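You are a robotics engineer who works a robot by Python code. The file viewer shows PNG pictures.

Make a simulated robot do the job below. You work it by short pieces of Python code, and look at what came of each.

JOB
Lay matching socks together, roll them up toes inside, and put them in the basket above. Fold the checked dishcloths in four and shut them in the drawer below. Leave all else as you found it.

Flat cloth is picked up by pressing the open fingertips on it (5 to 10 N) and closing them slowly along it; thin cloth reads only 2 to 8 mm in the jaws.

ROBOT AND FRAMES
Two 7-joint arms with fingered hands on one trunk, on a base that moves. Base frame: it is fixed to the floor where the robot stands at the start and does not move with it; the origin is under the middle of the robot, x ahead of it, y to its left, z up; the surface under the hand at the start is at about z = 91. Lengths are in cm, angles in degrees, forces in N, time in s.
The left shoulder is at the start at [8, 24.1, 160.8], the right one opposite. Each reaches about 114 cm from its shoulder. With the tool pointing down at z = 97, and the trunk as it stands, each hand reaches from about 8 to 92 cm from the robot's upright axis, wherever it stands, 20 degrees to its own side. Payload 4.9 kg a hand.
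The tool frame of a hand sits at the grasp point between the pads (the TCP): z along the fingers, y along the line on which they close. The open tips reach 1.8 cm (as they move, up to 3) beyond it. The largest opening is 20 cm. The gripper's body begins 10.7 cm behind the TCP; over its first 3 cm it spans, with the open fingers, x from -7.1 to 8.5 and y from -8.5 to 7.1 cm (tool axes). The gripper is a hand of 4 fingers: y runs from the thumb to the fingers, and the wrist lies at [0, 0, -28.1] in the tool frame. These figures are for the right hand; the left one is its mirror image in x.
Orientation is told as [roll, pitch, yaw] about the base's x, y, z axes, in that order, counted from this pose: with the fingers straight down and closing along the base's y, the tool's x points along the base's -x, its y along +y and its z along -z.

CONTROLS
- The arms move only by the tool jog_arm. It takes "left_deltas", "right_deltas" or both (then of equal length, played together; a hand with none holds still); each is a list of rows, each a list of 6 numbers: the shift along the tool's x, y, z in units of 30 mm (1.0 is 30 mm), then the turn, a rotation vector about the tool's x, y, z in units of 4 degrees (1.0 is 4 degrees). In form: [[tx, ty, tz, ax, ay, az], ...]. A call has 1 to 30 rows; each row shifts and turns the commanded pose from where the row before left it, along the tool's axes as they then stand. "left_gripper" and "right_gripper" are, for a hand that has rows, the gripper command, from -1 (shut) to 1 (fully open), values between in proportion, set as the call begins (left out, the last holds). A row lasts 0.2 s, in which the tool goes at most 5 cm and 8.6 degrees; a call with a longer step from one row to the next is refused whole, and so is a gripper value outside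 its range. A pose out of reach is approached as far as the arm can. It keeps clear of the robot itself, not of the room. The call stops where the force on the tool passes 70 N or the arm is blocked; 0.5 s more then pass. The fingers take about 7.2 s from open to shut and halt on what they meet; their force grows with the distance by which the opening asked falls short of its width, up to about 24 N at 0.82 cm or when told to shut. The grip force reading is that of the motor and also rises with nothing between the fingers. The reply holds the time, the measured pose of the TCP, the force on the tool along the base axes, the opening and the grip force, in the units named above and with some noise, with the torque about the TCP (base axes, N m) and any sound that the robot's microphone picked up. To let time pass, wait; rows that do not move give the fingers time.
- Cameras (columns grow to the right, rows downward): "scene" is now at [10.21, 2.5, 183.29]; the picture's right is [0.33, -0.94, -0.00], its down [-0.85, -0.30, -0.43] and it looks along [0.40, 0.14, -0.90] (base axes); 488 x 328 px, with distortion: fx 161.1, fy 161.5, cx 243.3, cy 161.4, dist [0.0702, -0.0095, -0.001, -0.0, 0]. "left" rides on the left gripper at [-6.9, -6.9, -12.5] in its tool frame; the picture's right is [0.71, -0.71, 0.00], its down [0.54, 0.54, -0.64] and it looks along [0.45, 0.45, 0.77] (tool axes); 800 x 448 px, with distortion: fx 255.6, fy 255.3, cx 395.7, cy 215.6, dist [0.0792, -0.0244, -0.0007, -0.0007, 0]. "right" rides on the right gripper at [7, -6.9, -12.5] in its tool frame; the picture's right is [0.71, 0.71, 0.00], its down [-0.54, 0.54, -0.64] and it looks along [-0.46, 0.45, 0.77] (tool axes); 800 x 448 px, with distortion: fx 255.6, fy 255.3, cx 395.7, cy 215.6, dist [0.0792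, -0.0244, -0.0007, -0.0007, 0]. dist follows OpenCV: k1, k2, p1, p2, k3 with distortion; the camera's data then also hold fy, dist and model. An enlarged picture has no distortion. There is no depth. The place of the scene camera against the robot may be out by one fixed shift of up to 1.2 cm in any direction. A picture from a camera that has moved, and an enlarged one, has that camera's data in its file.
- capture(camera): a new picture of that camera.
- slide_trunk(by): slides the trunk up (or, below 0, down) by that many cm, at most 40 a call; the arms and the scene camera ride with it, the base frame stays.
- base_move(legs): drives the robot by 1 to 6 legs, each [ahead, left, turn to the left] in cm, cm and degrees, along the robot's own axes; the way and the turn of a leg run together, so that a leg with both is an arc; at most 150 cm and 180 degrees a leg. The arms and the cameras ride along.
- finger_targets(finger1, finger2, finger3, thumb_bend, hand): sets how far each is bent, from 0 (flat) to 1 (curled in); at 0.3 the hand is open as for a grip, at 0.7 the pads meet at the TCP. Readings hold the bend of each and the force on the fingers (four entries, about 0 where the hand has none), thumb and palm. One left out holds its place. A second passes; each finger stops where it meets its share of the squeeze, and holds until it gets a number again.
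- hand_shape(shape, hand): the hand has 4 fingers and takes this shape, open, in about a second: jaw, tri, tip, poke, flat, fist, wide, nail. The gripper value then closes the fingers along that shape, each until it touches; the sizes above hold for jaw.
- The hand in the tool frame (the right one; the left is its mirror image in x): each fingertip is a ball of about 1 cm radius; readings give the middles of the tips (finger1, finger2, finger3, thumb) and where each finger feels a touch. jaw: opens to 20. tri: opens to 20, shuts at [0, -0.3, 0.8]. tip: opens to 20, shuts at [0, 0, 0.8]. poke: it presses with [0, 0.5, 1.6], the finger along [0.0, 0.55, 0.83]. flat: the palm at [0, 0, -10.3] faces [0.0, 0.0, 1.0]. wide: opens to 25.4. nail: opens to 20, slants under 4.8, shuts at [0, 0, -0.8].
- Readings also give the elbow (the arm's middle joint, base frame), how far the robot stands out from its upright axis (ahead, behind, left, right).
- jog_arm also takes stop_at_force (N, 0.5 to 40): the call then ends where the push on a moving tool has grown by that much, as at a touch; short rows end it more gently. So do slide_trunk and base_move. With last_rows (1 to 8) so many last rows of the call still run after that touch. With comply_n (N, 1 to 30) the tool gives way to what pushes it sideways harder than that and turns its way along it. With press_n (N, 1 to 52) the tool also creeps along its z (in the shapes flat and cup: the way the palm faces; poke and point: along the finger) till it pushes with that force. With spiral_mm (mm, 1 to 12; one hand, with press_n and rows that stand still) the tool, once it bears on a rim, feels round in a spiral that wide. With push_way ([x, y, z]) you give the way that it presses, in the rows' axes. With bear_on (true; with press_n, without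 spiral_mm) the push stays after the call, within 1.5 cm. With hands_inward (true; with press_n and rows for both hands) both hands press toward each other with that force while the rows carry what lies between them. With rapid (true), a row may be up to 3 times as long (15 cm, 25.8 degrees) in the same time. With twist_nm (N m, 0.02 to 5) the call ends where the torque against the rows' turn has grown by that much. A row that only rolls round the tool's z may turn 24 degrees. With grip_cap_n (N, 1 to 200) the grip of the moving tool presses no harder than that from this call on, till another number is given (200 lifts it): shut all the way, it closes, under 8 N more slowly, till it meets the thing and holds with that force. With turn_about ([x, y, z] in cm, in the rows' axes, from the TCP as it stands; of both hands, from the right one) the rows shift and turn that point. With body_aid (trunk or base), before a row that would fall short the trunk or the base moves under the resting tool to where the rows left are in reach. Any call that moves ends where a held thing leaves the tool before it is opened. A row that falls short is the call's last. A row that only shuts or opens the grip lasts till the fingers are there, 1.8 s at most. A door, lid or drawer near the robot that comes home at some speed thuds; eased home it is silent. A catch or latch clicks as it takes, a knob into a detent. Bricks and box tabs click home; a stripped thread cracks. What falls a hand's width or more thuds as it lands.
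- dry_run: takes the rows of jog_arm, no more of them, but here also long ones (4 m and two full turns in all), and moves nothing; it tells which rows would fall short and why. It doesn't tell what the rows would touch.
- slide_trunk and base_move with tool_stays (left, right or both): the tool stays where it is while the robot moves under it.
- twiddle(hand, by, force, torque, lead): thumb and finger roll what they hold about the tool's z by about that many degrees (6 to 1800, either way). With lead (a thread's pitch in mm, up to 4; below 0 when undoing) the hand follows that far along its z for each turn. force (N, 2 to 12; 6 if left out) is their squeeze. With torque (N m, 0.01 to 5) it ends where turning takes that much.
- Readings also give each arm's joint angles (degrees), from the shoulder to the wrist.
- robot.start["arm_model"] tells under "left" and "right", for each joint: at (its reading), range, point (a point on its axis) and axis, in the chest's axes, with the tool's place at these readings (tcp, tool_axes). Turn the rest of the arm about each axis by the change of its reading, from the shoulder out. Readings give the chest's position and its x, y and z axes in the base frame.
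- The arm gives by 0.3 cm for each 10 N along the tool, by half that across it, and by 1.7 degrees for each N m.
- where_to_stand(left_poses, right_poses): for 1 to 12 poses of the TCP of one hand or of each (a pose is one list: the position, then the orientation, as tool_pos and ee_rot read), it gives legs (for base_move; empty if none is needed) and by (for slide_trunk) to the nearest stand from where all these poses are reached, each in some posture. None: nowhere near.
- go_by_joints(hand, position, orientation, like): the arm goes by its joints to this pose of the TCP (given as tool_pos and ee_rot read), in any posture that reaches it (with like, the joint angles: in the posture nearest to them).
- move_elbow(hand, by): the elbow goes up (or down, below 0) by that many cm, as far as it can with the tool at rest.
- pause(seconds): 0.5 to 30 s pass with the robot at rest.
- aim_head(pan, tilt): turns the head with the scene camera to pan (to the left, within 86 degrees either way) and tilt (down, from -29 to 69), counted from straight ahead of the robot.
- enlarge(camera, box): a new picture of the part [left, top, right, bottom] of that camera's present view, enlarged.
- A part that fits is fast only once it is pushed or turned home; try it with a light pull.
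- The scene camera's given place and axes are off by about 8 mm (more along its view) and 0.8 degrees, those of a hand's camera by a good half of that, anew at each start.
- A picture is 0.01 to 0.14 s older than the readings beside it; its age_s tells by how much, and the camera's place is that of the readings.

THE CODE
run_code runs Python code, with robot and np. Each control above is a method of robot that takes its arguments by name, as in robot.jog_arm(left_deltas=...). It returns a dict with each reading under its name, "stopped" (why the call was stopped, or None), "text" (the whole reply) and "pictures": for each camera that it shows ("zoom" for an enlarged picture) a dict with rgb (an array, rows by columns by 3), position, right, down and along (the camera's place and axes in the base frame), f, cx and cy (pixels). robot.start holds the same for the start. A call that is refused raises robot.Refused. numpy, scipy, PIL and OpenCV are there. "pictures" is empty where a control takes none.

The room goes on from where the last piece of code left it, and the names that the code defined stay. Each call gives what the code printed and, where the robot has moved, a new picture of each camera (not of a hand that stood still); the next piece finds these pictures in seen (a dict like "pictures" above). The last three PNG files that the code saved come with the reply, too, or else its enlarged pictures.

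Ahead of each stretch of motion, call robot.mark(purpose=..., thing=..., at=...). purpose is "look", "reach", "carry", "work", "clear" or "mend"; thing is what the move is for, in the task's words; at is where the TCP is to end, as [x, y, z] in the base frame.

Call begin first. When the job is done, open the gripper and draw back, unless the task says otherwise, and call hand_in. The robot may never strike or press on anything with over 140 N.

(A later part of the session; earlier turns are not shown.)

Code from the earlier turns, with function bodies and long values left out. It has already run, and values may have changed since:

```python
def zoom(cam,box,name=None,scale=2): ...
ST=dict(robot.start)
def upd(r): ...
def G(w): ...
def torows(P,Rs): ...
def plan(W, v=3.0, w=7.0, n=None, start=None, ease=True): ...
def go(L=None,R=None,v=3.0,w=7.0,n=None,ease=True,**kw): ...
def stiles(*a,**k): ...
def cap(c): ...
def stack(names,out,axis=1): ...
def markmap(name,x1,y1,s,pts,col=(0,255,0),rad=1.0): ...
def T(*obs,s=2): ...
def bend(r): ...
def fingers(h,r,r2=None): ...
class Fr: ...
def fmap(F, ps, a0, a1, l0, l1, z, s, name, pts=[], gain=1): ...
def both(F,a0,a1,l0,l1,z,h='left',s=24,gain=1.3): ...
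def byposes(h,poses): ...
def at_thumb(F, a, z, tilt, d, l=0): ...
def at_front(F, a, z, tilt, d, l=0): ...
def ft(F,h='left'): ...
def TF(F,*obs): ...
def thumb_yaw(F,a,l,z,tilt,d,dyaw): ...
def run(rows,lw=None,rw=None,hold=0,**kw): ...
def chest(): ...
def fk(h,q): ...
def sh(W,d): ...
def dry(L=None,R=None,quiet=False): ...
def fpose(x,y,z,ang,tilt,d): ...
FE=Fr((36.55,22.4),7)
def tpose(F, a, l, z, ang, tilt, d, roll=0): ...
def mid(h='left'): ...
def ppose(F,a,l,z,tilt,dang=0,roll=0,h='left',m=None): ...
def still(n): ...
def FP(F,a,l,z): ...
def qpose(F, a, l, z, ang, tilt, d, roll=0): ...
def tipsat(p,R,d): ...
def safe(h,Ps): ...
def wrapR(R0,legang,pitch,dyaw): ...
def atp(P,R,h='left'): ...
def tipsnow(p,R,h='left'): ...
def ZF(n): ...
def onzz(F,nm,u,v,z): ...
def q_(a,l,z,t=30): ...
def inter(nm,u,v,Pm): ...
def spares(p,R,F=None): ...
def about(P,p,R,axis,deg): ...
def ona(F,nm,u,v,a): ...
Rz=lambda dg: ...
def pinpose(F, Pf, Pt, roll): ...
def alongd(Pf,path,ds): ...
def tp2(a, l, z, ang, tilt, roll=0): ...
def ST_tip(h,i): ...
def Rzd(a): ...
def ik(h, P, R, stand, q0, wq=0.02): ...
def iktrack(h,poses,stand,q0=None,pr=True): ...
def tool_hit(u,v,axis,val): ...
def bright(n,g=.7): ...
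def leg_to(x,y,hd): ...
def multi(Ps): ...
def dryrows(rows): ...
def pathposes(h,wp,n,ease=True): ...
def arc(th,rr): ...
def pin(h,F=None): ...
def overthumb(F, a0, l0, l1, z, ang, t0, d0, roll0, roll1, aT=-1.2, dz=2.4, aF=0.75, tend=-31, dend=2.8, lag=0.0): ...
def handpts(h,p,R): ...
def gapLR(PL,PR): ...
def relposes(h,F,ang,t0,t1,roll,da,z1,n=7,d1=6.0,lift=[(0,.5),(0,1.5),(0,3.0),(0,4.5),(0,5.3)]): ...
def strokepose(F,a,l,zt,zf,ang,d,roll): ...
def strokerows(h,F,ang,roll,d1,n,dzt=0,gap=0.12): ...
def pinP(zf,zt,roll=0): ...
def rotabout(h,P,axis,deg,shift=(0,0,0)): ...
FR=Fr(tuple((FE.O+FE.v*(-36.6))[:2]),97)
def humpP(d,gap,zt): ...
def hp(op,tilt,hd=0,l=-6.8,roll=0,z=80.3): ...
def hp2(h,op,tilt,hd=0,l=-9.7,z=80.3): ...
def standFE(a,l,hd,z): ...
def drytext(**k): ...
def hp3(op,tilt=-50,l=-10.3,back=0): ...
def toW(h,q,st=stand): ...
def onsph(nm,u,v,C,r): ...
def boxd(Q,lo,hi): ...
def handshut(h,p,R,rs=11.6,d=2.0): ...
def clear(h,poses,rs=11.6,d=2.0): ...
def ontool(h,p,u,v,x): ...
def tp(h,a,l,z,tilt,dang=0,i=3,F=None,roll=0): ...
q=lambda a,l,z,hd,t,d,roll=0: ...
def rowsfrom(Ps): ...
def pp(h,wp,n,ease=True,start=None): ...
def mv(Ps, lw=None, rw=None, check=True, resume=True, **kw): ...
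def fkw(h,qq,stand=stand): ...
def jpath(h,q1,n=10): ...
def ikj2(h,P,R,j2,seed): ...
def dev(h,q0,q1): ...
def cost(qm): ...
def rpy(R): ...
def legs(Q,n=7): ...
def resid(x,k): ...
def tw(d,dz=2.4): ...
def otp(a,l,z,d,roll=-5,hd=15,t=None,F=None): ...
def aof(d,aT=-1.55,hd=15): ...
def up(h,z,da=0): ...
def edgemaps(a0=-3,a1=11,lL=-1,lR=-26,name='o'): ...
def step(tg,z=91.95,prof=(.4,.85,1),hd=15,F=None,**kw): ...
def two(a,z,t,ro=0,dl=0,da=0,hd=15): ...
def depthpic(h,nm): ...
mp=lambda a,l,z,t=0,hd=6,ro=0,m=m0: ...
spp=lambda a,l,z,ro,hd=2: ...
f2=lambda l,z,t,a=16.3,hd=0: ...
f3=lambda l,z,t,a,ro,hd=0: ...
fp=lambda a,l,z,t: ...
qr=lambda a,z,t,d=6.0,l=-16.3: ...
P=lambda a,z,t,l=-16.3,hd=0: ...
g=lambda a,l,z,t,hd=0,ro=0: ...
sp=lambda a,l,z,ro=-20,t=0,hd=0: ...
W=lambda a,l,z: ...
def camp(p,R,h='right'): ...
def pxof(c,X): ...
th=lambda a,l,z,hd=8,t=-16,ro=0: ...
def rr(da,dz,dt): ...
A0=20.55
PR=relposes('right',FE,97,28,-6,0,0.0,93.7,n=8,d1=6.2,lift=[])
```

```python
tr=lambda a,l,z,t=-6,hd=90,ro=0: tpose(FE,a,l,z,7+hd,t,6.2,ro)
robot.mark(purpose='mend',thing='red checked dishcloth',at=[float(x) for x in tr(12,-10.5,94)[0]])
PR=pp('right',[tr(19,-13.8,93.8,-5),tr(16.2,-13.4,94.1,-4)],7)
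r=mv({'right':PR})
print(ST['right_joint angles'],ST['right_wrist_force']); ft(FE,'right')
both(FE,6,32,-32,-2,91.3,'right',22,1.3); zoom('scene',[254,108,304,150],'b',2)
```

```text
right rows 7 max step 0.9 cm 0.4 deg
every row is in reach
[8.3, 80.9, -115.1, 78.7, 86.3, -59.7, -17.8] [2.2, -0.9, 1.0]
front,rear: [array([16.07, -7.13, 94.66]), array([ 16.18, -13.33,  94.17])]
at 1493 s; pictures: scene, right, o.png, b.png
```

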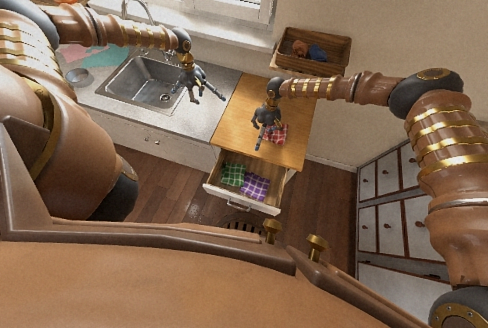

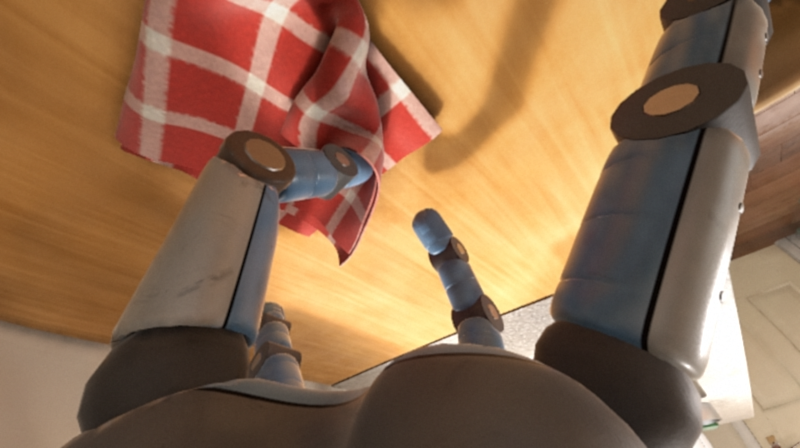

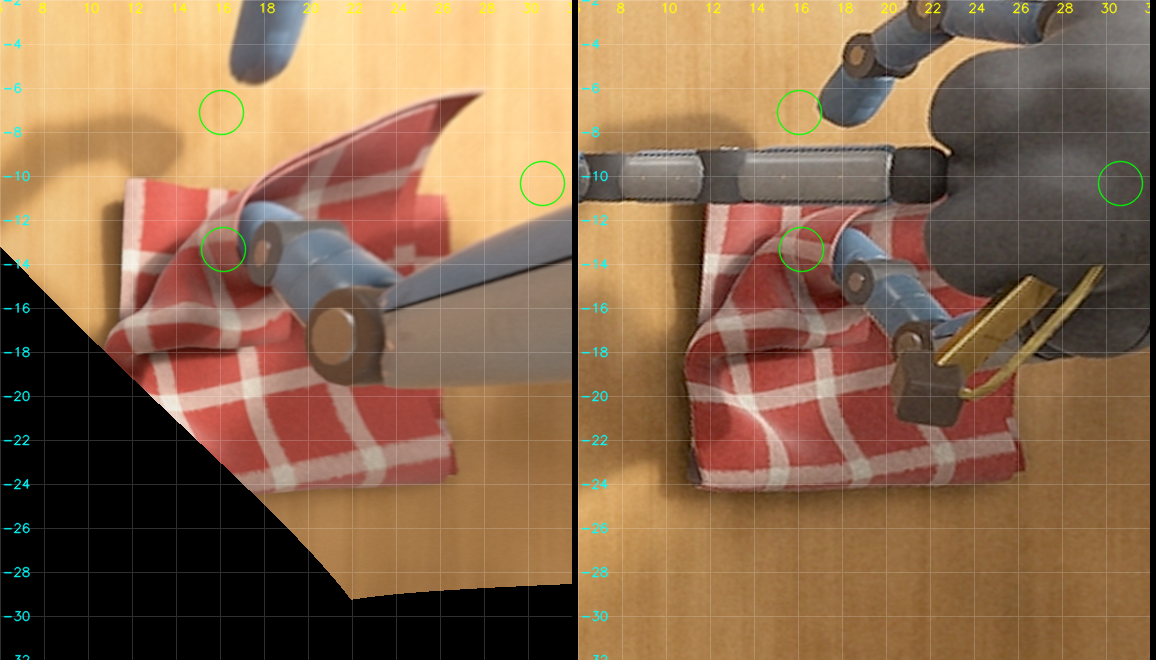

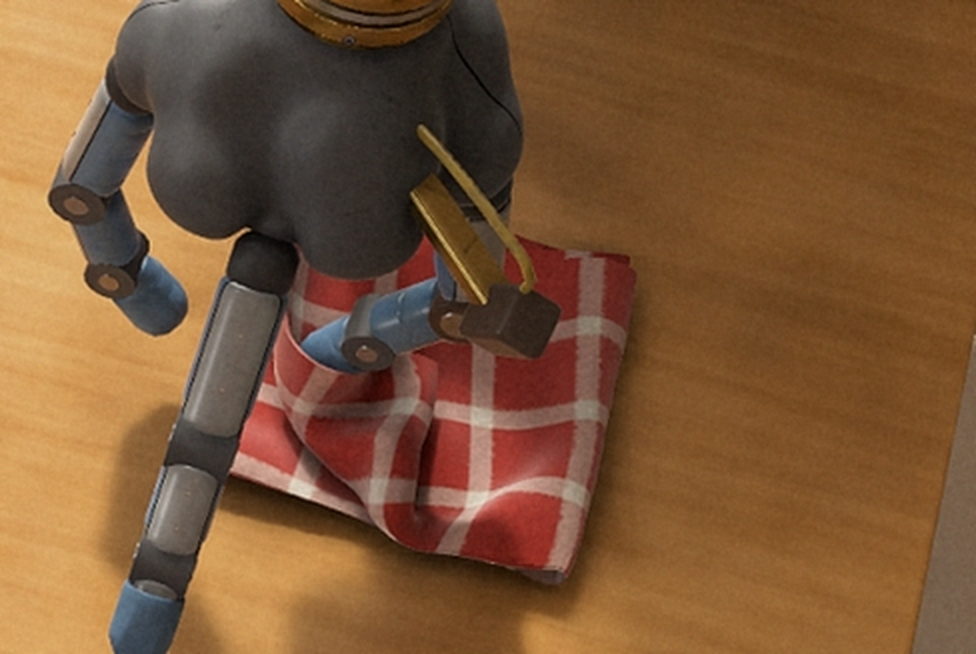

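```python
tq=lambda a,l,z,t,hd,d,ro=0: tpose(FE,a,l,z,7+hd,t,d,ro)
PR=[tq(16.9,-13.2,94.3,-4,90,6.5),tq(18,-13.2,94.9,-5,91,7.0),tq(19,-13.8,96,-8,93,7.5),tq(19.4,-15.5,96.8,-12,96,8.1),tq(19.4,-18,96.6,-17,100,8.7),tq(19.2,-20,95.6,-22,104,9.3),tq(19,-21,94.6,-26,107,9.8),tq(19,-21.2,94.2,-28,108,10)]
r=mv({'right':PR},rw=8.1)
print(ST['right_joint angles'],ST['right_wrist_force'],ST['right_fingertips']); ft(FE,'right')
both(FE,6,32,-32,-2,92,'right',22,1.3); zoom('scene',[254,108,304,150],'b',2)
```

```text
right rows 8 max step 2.4 cm 6.4 deg
every row is in reach
[27.6, 72.5, -105.7, 79.0, 101.1, -56.4, -64.1] [0.9, -0.1, 2.3] [[14.58, 0.02, -1.27], [0.01, 4.97, 0.82], [-14.57, 0.0, -1.23], [0.01, -4.96, 0.83]]
front,rear: [array([ 16.19, -12.75,  98.97]), array([ 18.91, -21.08,  94.3 ])]
at 1496 s; pictures: scene, right, o.png, b.png
```

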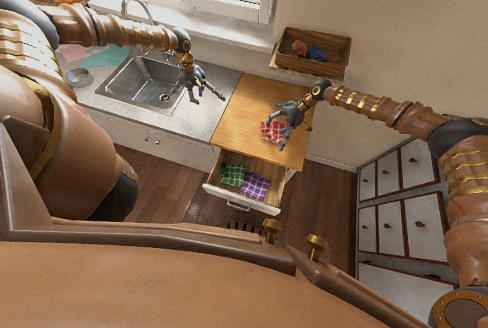

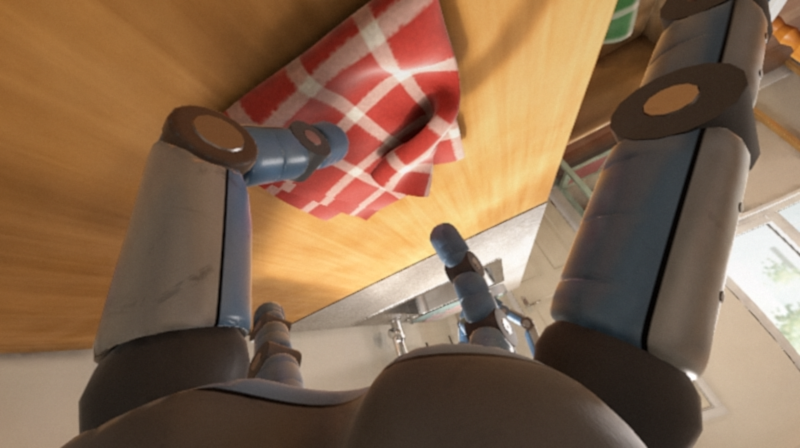

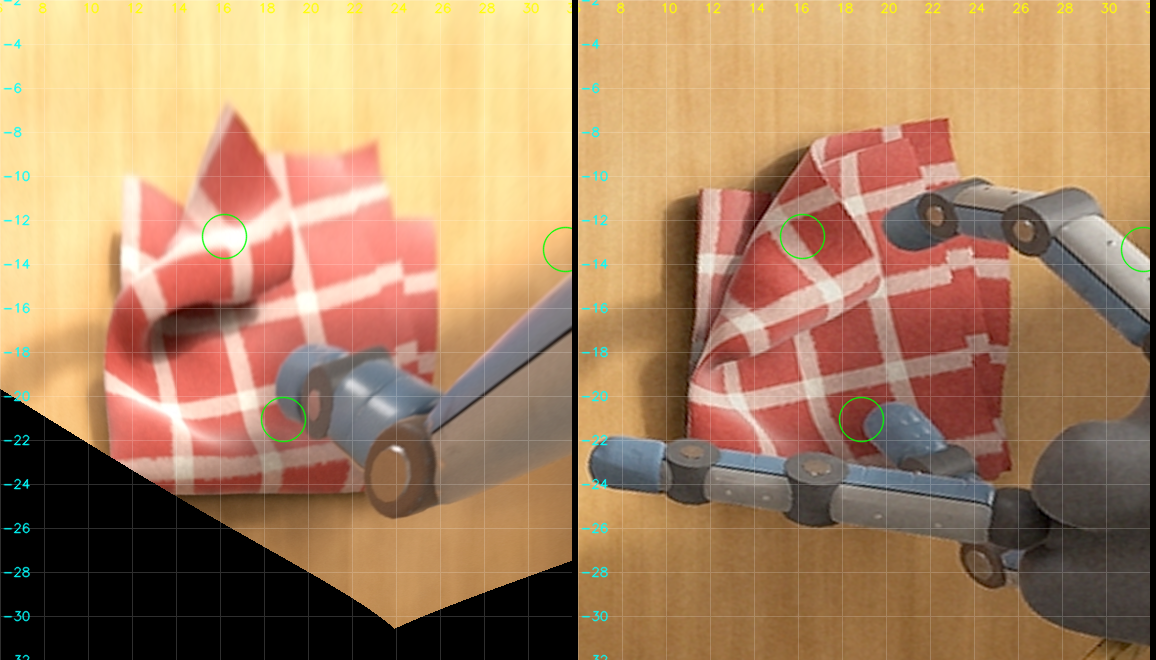

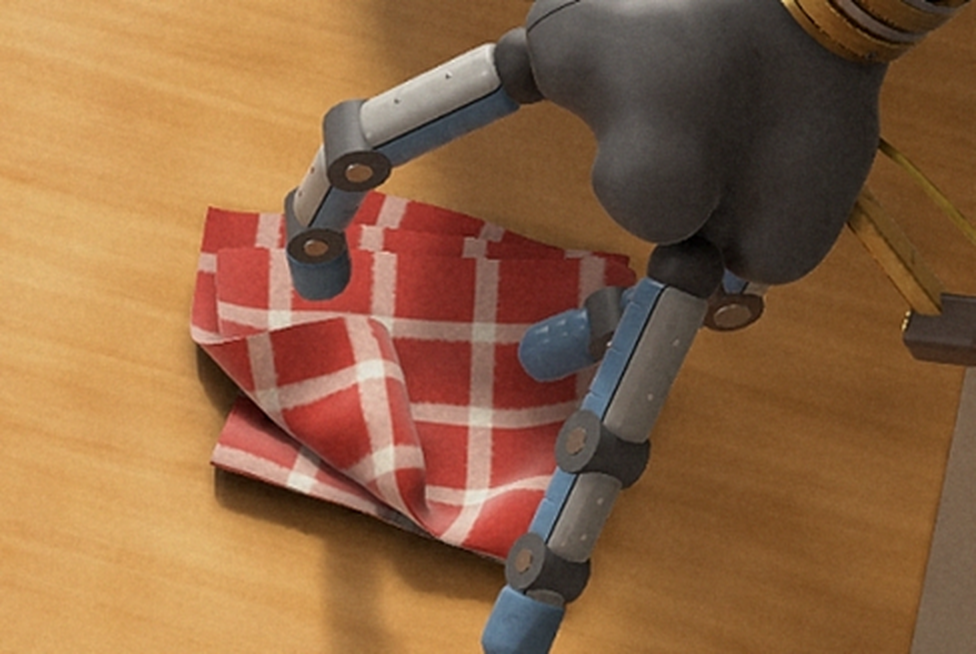

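```python
tw_=lambda a,l,z: tq(a,l,z,-28,108,9.95)
PR=[tw_(*x) for x in [(19.1,-20,93.7),(19.0,-18.4,93.15),(18.6,-16.9,93.0),(17.8,-15.6,93.0),(16.8,-14.5,93.4),(15.7,-13.6,94.2),(14.8,-13,94.9)]]
r=mv({'right':PR})
print(ST['right_joint angles'],ST['right_wrist_force']); ft(FE,'right')
both(FE,6,32,-32,-2,92,'right',22,1.3); zoom('scene',[254,108,304,150],'b',2)
```

```text
right rows 7 max step 1.7 cm 0.0 deg
every row is in reach
[21.7, 73.5, -107.1, 83.8, 97.2, -52.2, -52.5] [3.5, -1.3, 0.3]
front,rear: [array([11.92, -4.61, 99.68]), array([ 14.66, -12.94,  95.03])]
at 1497 s; pictures: scene, right, o.png, b.png
```

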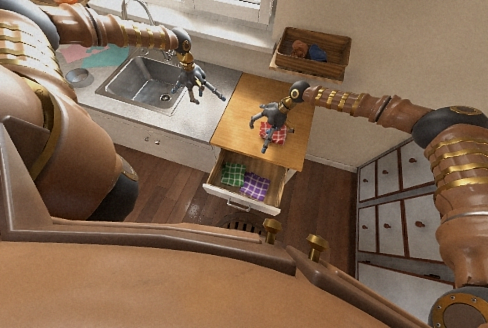

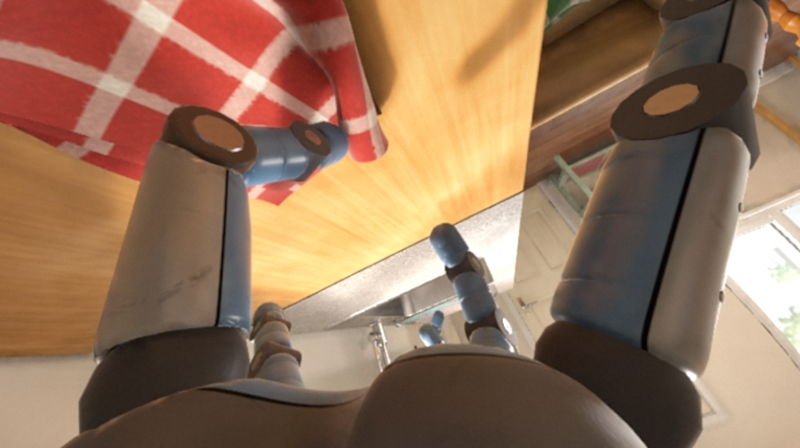

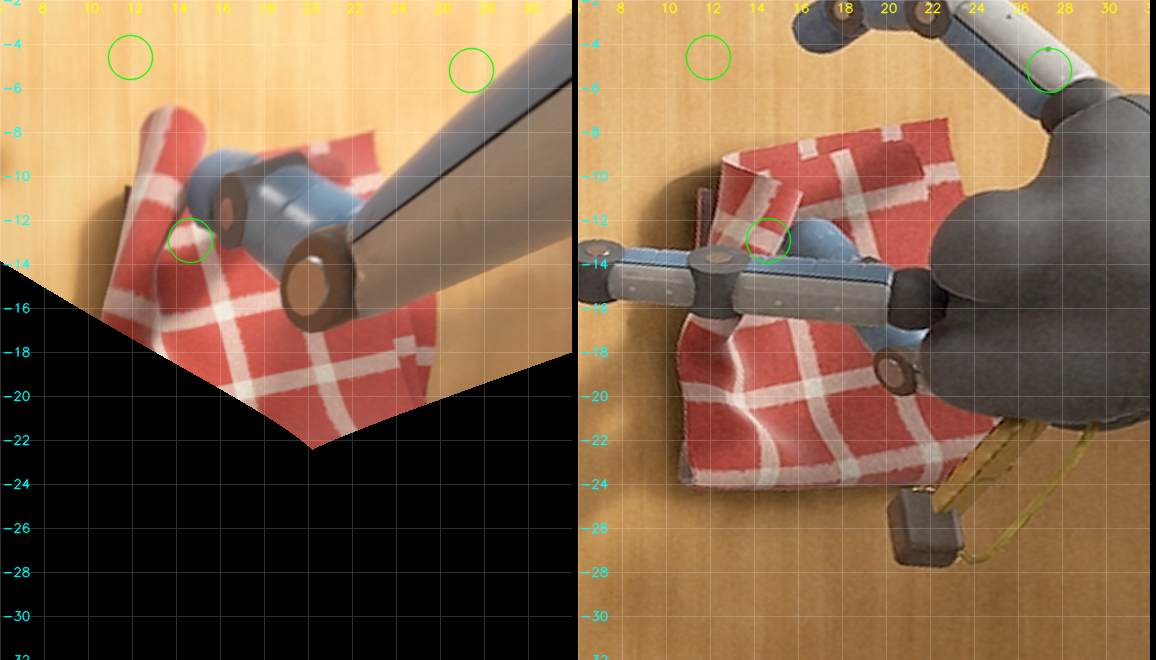

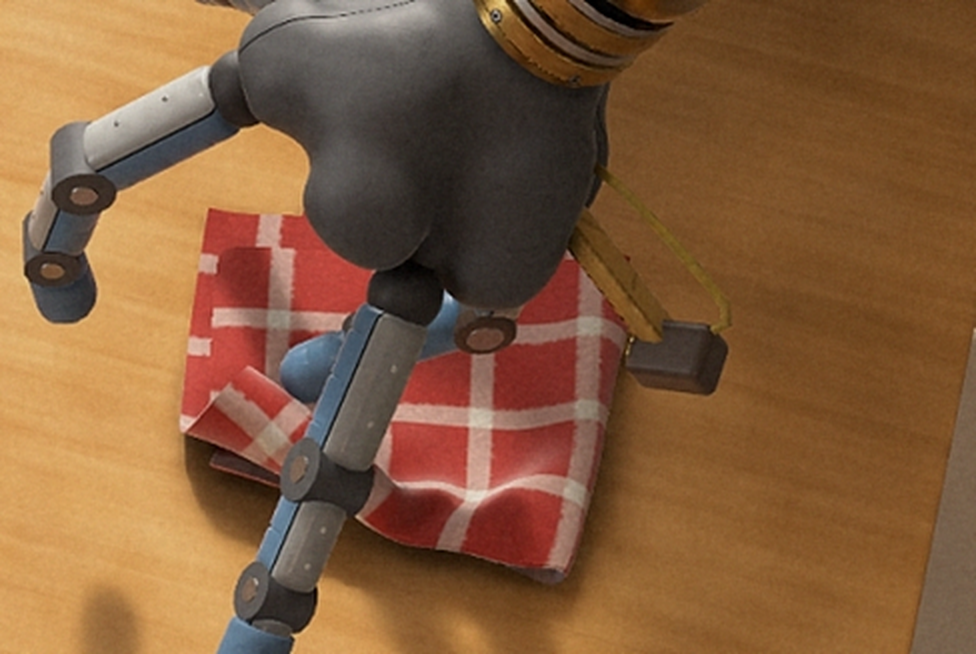

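```python
PR=[tw_(*x) for x in [(14,-12.6,94.9),(12.8,-12.2,94.8),(11.4,-11.9,94.6),(10.2,-11.7,94.6),(9.6,-11.6,95.2),(9.8,-11.6,96.6),(10.5,-11.8,97.6)]]
r=mv({'right':PR})
print(ST['right_joint angles'],ST['right_wrist_force']); ft(FE,'right')
both(FE,4,30,-32,-2,92,'right',22,1.3); zoom('scene',[254,108,304,150],'b',2)
```

```text
right rows 7 max step 1.4 cm 0.0 deg
every row is in reach
[23.2, 76.2, -108.2, 93.0, 93.9, -50.8, -43.7] [1.2, 0.2, -0.1]
front,rear: [array([  7.64,  -3.45, 102.41]), array([ 10.36, -11.78,  97.74])]
at 1499 s; pictures: scene, right, o.png, b.png
```

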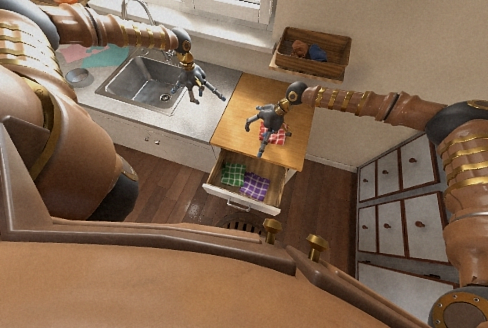

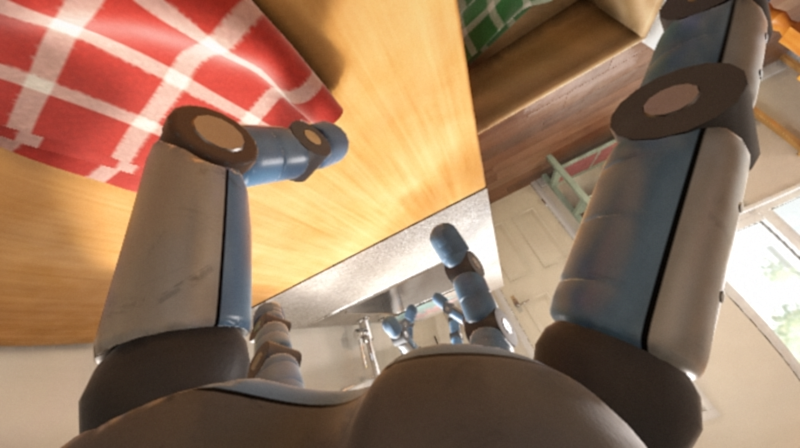

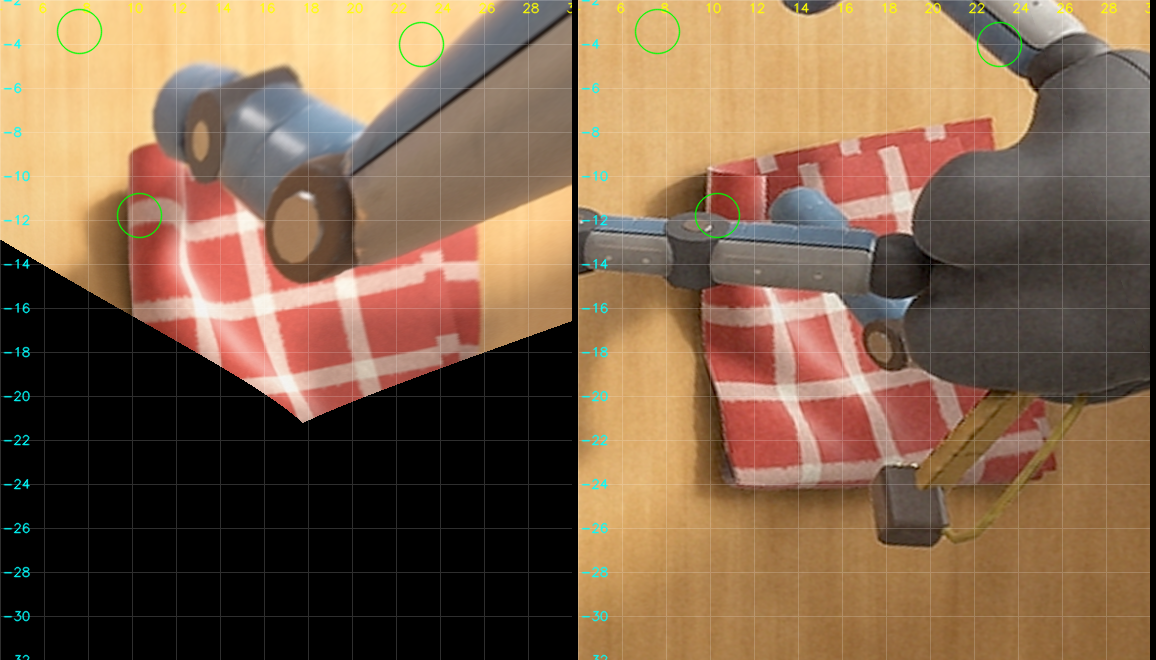

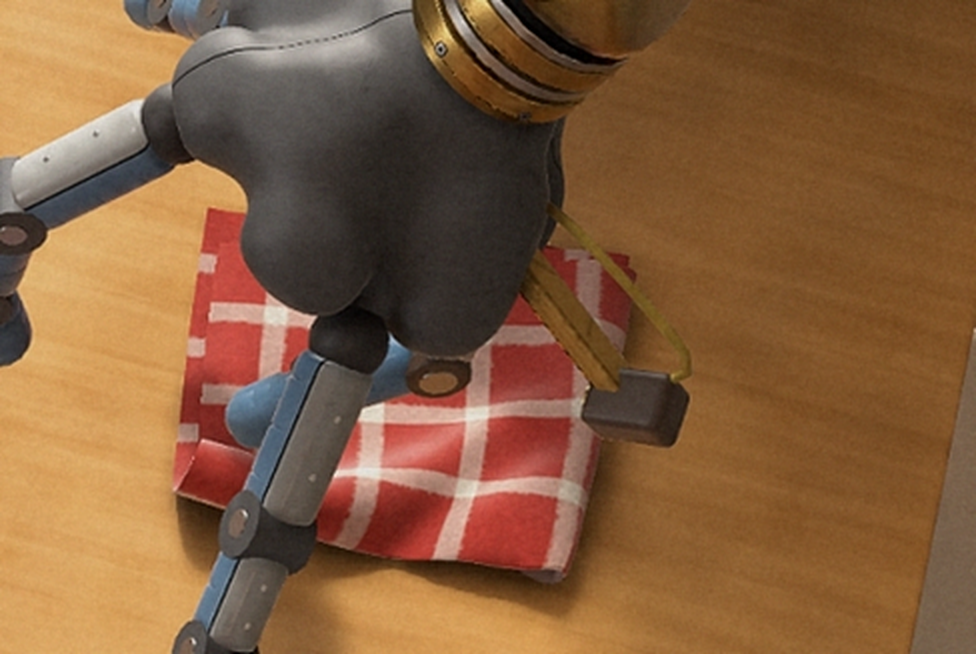

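```python
PR=pp('right',[tq(16,-10.2,97,-22,98,7.8),tq(20.3,-9.6,93.8,-18,90,6.0)],10)
r=mv({'right':PR},rw=4.1)
print(ST['right_joint angles'],ST['right_wrist_force']); ft(FE,'right')
both(FE,6,30,-28,-2,91.6,'right',26,1.3)
```

```text
right rows 10 max step 1.6 cm 2.8 deg
every row is in reach
[11.3, 76.2, -109.4, 72.7, 91.1, -51.5, -29.8] [0.9, -0.2, 2.8]
front,rear: [array([20.2 , -3.96, 95.72]), array([20.2 , -9.61, 93.86])]
at 1502 s; pictures: scene, right, o.png
```

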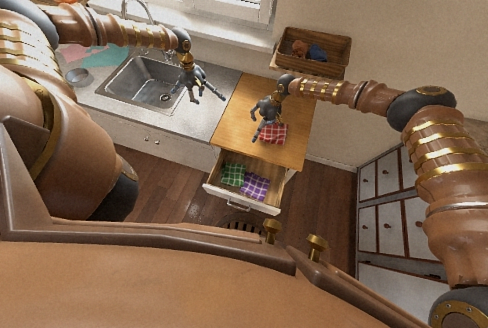

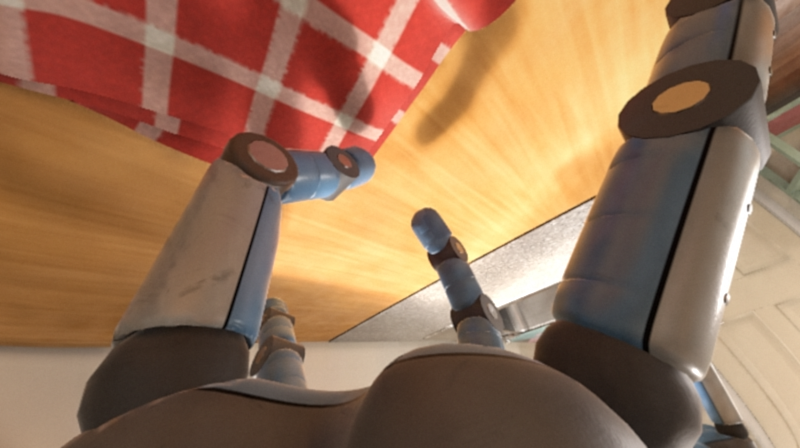

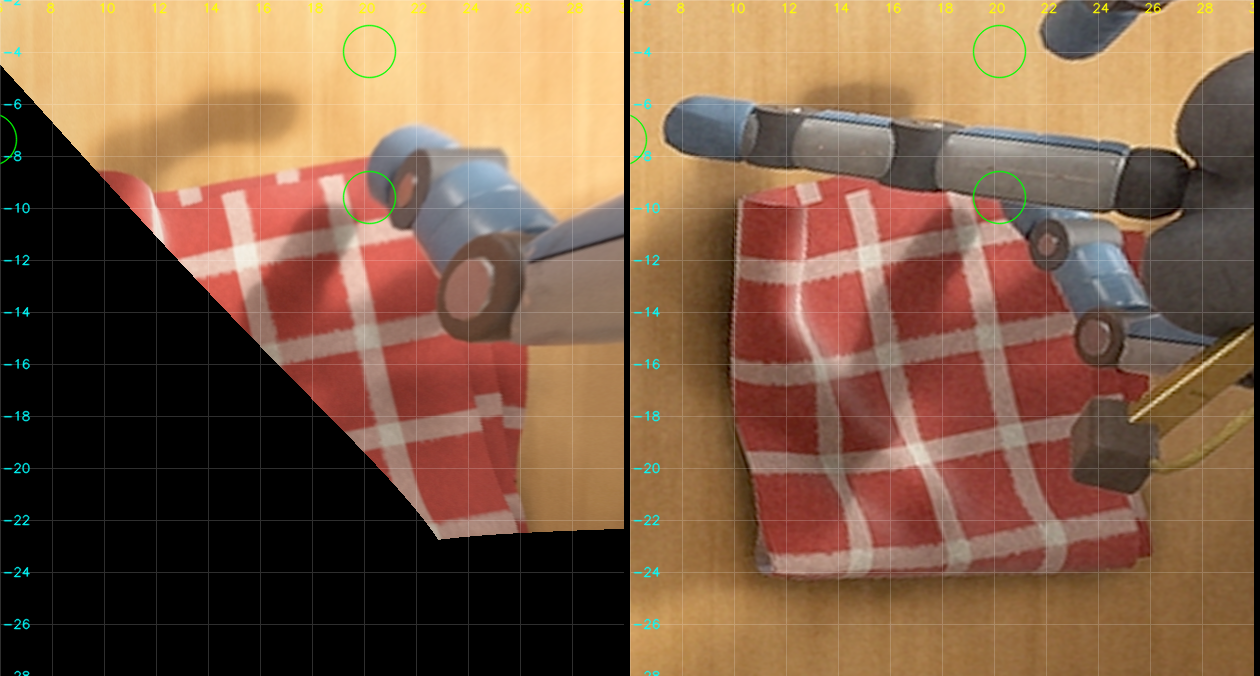

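```python
tw_=lambda a,l,z: tq(a,l,z,-18,90,6.0)
PR=[tw_(*x) for x in [(20.3,-9.6,93),(20.3,-9.6,92.4),(20.35,-9.6,92.1),(20.9,-9.7,92.1),(21.8,-9.9,92.1),(22.7,-10.1,92.1),(23.3,-10.2,92.1)]]
r=mv({'right':PR})
print(ST['right_joint angles'],ST['right_wrist_force']); ft(FE,'right')
both(FE,6,30,-28,-2,91.6,'right',26,1.3)
```

```text
right rows 7 max step 0.9 cm 0.0 deg
every row is in reach
[9.1, 74.1, -107.8, 64.4, 93.7, -52.4, -36.8] [-1.3, -0.8, 3.4]
front,rear: [array([23.2 , -4.52, 94.12]), array([ 23.2 , -10.18,  92.28])]
at 1504 s; pictures: scene, right, o.png
```

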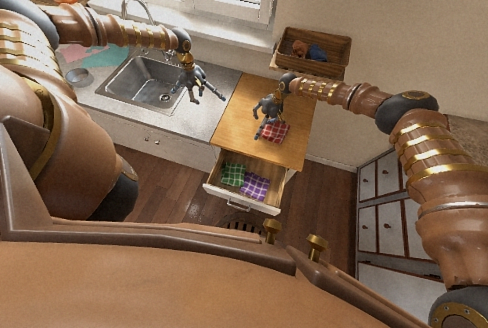

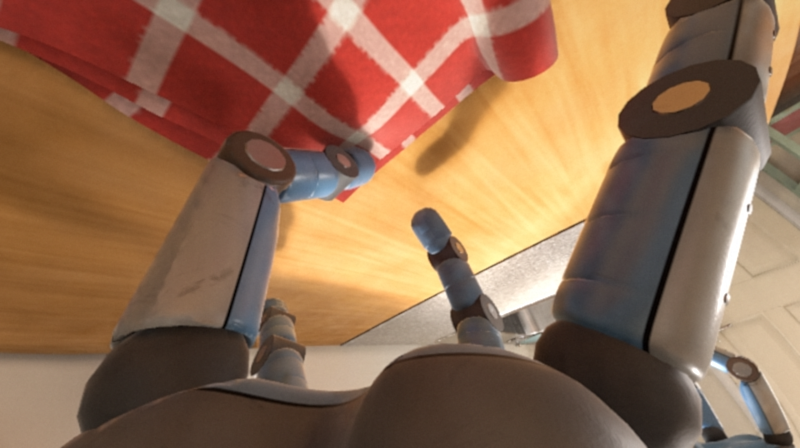

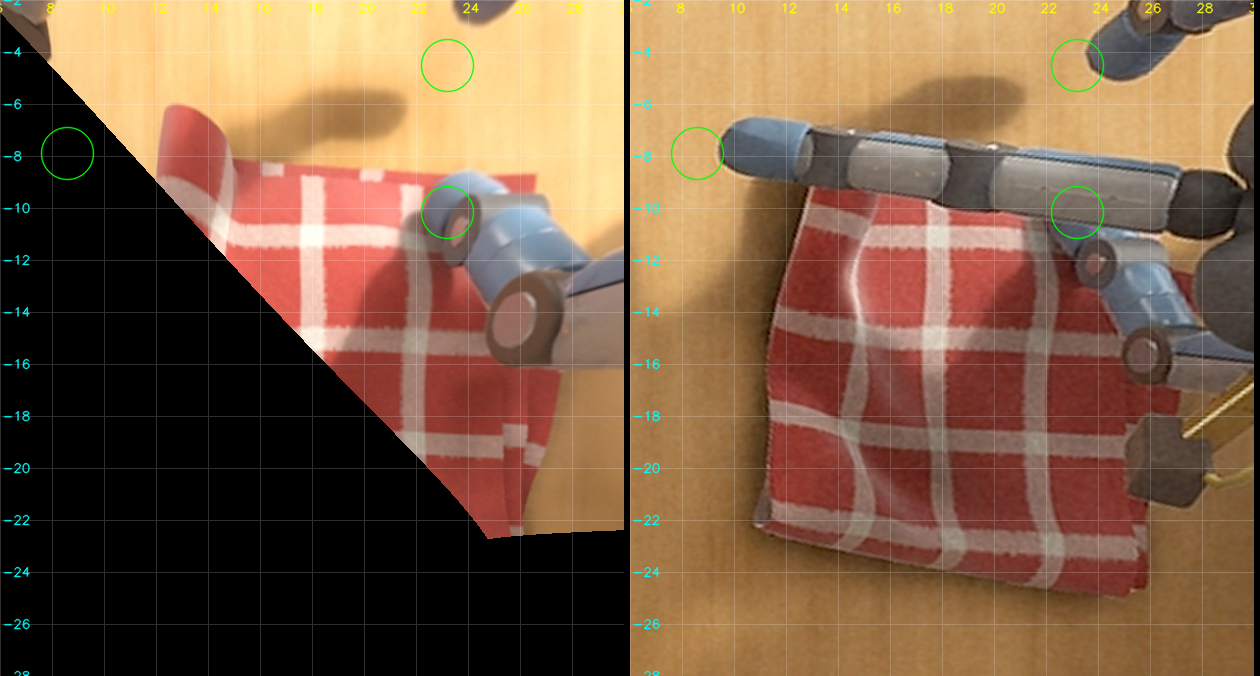

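```python
robot.mark(purpose='reach',thing='red checked dishcloth',at=[float(x) for x in q(18.6,-19.5,92.2,90,4,6)[0]])
PR=pp('right',[tq(23.2,-10.4,95,-16,90,6),q(20.5,-13,96.8,90,-4,6),q(18.7,-19.4,95,90,4,6)],13)
r=mv({'right':PR})
print(ST['right_joint angles'],ST['right_wrist_force']); ft(FE,'right')
both(FE,6,32,-30,-2,91.8,'right',24,1.3)
```

```text
right rows 13 max step 2.2 cm 2.4 deg
every row is in reach
[15.6, 84.3, -118.6, 81.5, 86.2, -64.2, -21.8] [1.5, 1.1, 1.2]
front,rear: [array([ 18.62, -19.44,  95.12]), array([ 18.63, -25.37,  95.48])]
at 1507 s; pictures: scene, right, o.png
```

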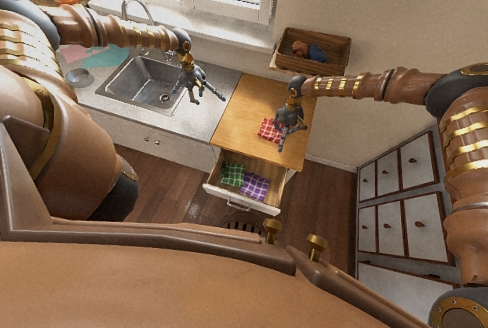

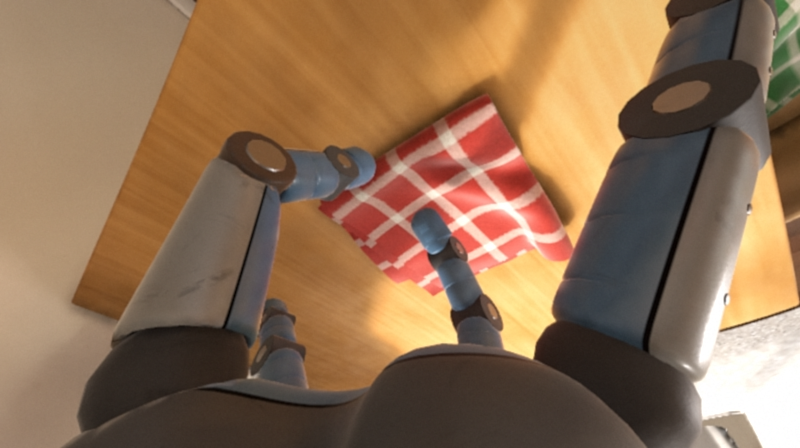

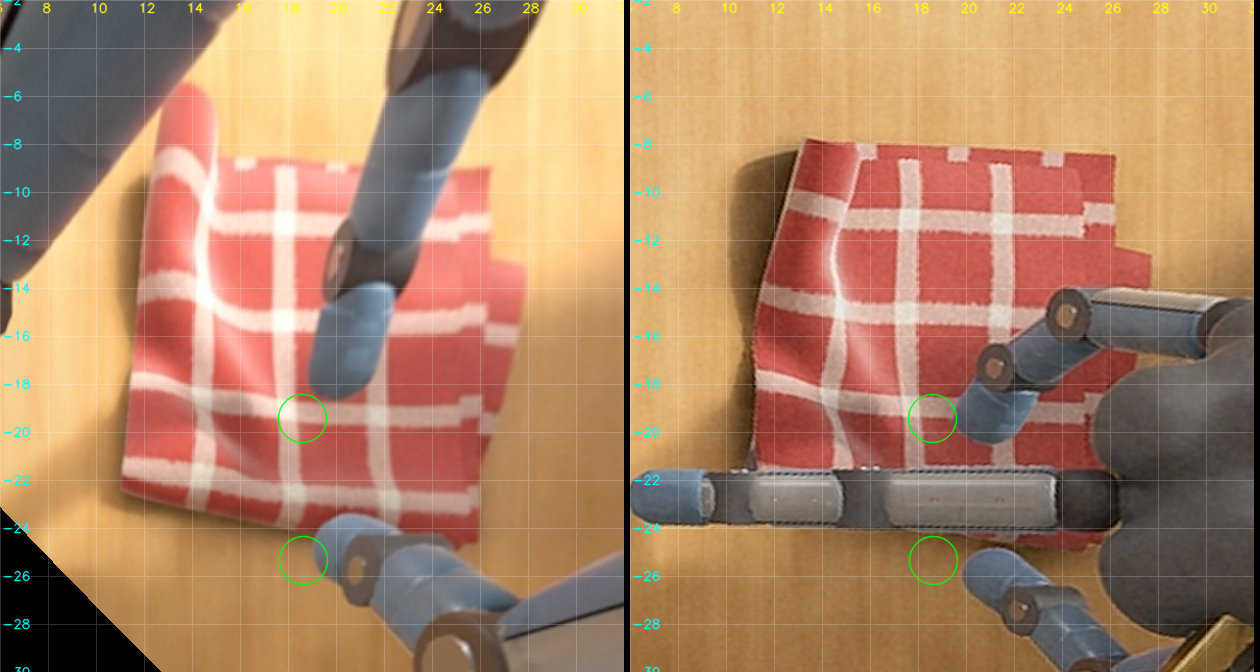

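```python
robot.mark(purpose='reach',thing='red checked dishcloth',at=[float(x) for x in q(18.5,-35.8,92.2,90,-40,6)[0]])
PR=[q(18.7,-19.5,z,90,4,6) for z in (94,93,92.4,92.2)]
PR+=pp('right',[q(18.5,-31,92.17,90,4,6),q(18.5,-32.8,92.15,90,-3,6)],10,start=PR[-1])
r=mv({'right':PR})
print(ST['right_joint angles'],ST['right_wrist_force']); ft(FE,'right')
both(FE,6,32,-42,-16,91.8,'right',24,1.3)
```

```text
right rows 14 max step 2.1 cm 3.2 deg
every row is in reach
[32.7, 83.2, -121.5, 87.0, 85.7, -55.3, -33.7] [-0.2, 3.1, 6.5]
front,rear: [array([ 18.3 , -32.62,  92.46]), array([ 18.43, -38.72,  92.02])]
at 1510 s; pictures: scene, right, o.png
```

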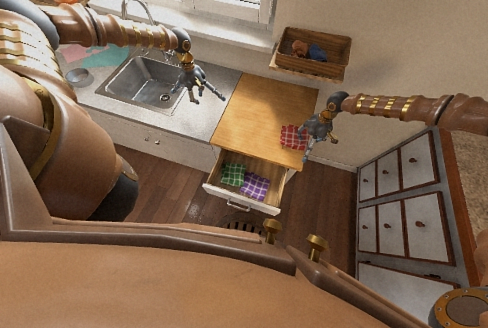

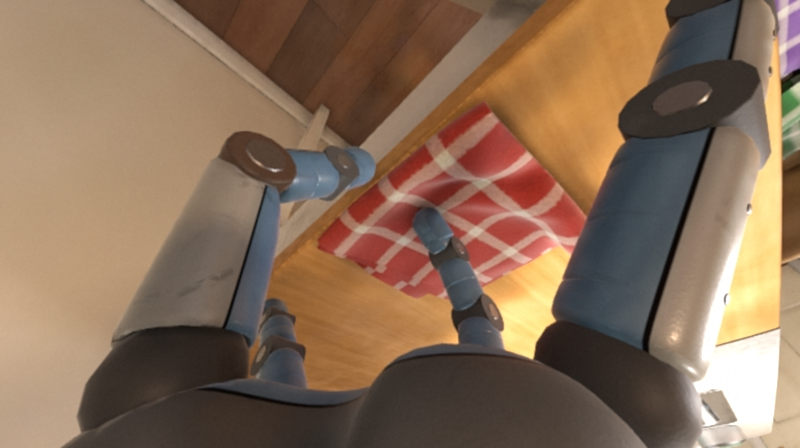

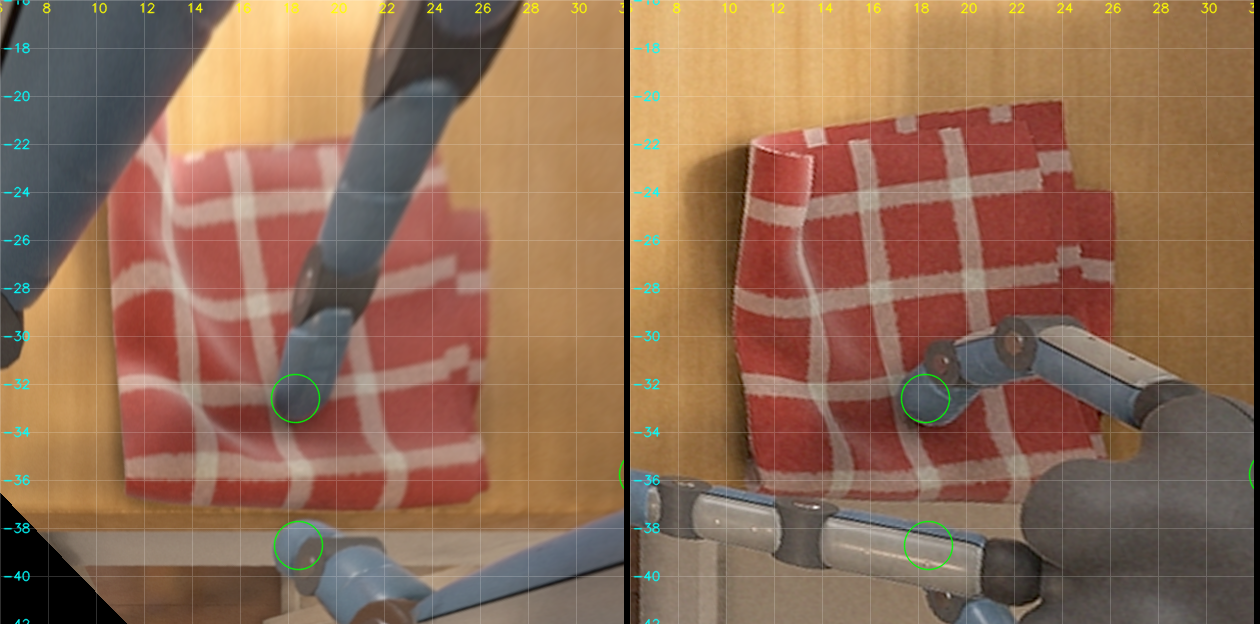

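```python
PR=[q(18.5,l,92.15,90,t,6) for l,t in [(-32.9,-9),(-33.05,-16),(-33.3,-23),(-33.8,-30),(-34.6,-36),(-35.4,-40),(-35.9,-42)]]
r=mv({'right':PR})
print(ST['right_joint angles'],ST['right_wrist_force'],ST['right_fingertips'],ST['right_finger forces']); ft(FE,'right')
zoom('right',[280,40,580,290],'a',1)
```

```text
right rows 7 max step 0.8 cm 7.0 deg
every row is in reach
[52.8, 62.1, -106.4, 73.2, 112.4, -54.7, -85.1] [1.3, 0.8, 4.5] [[14.58, 0.02, -1.27], [-0.04, 2.93, 0.84], [-14.42, 0.01, -1.15], [-0.02, -3.02, 0.85]] [0.0, 0.0, 0.0, 0.0, 0.0, 0.1]
front,rear: [array([ 18.45, -35.88,  92.25]), array([ 18.46, -40.27,  88.23])]
at 1512 s; pictures: scene, right, a.png
```

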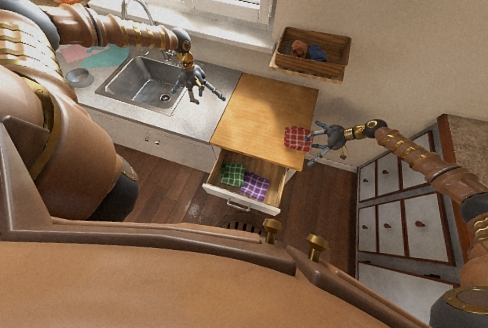

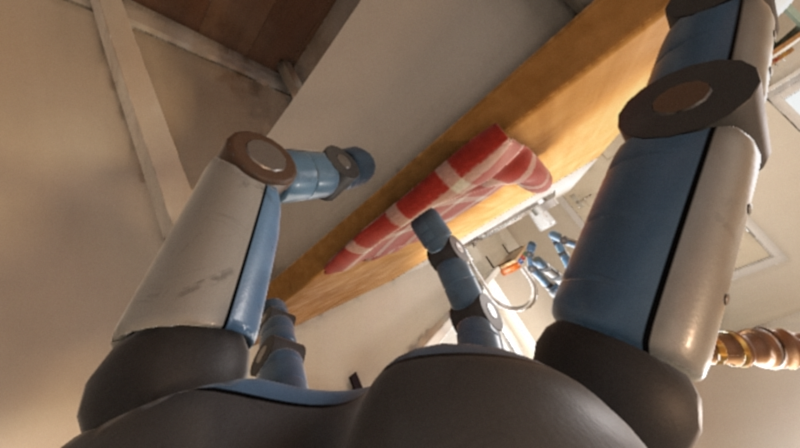

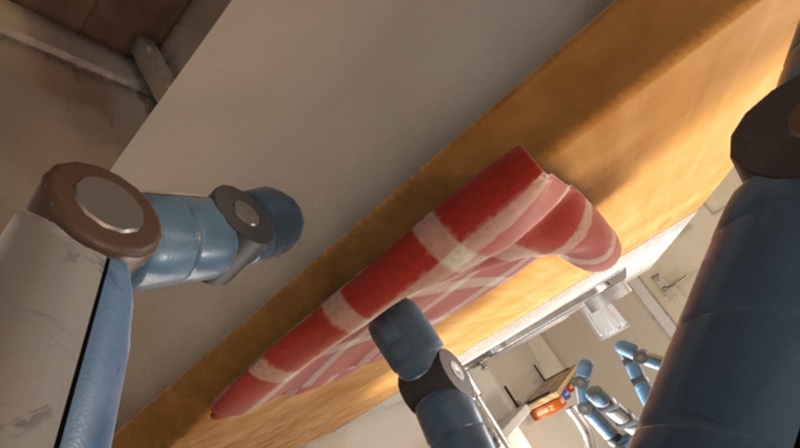

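```python
PR=[]
for k in range(1,8):
    s=k/7; d=max(2.3,6-0.556*k)
    PR.append(q(18.5,-35.9-0.45*s,92.15+0.08*s,90,-42+7*s,d))
p,R=PR[-1]
PR+=[(p+FR.u*da+[0,0,dz],R) for da,dz in [(-.05,.08),(-.1,.2),(-.1,.3)]]
r=mv({'right':PR},rw=0,grip_cap_n=22)
h='right'; print(h,ST[h+'_wrist_force'],'g',ST[h+'_grip_force'],ST[h+'_fingertips'],ST[h+'_bend'],ST[h+'_finger forces'],end=' '); ft(FE,h)
zoom('right',[280,40,580,290],'a',1)
```

```text
right rows 10 max step 0.3 cm 1.0 deg
every row is in reach
right [1.9, -0.3, -0.2] g 9.4 [[13.94, 0.0, -0.76], [0.06, 2.0, 0.61], [-13.61, 0.04, -0.41], [0.01, -0.06, 0.55]] [0.0, 0.67, 0.11, 0.7] [0.1, 0.0, 0.1, 0.1, 0.0, 0.0] front,rear: [array([ 18.39, -35.84,  93.33]), array([ 18.45, -37.56,  92.2 ])]
at 1514 s; pictures: scene, right, a.png
```

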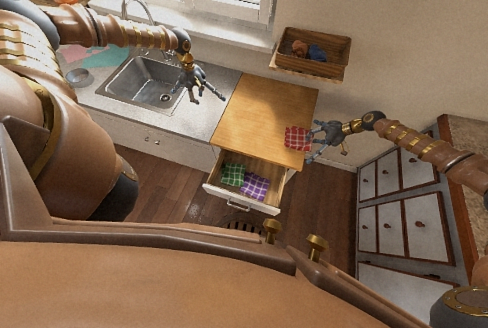

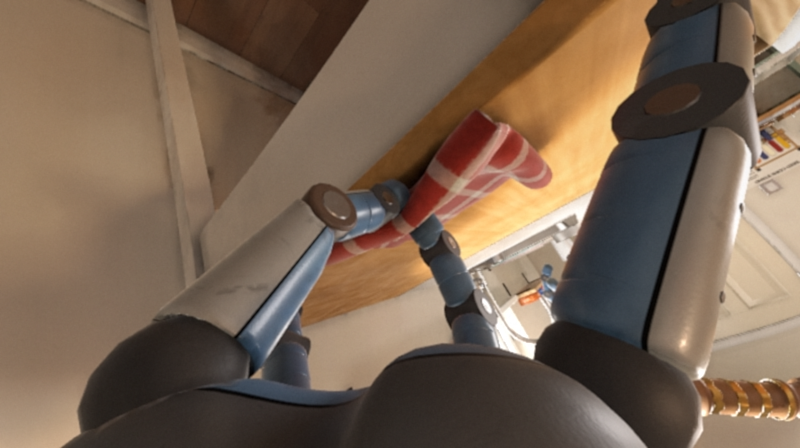

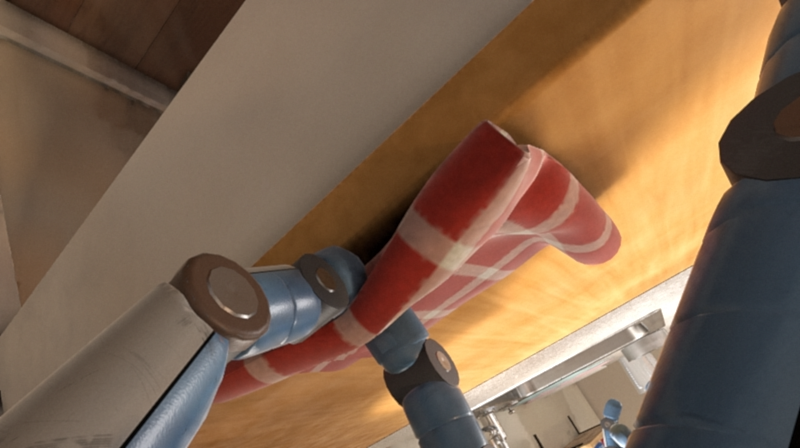

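```python
robot.mark(purpose='carry',thing='red checked dishcloth',at=[float(x) for x in g(-13.7,-14.5,80,5,180)[0]])
r=upd(robot.pause(seconds=0.8)); print(ST['right_grip_force'],ST['right_fingertips'])
PR=pp('right',[g(18.5,-36.3,96,-30,90),g(18.3,-33.5,102.5,-16,90),g(17.5,-29.5,107.6,-4,95)],13)
if ST['right_grip_force']>8:
    r=mv({'right':PR})
    print(ST['right_joint angles'],ST['right_grip_force'],ST['right_fingertips']); ft(FE,'right')
    zoom('scene',[275,100,325,150],'a',2); zoom('right',[270,10,570,290],'b',2)
```

```text
15.4 [[12.73, -0.07, 0.01], [0.06, 2.0, 0.61], [-13.59, -0.05, -0.34], [-0.02, 0.04, 0.67]]
right rows 13 max step 1.8 cm 3.4 deg
every row is in reach
[31.1, 95.4, -114.1, 97.1, 95.0, -61.9, -32.4] 21.6 [[11.57, 0.03, 0.62], [-0.02, 1.9, 0.47], [-11.62, 0.02, 0.61], [-0.02, 0.04, 0.67]]
front,rear: [array([ 17.32, -27.66, 108.19]), array([ 17.49, -29.49, 107.85])]
at 1519 s; pictures: scene, right, a.png, b.png
```

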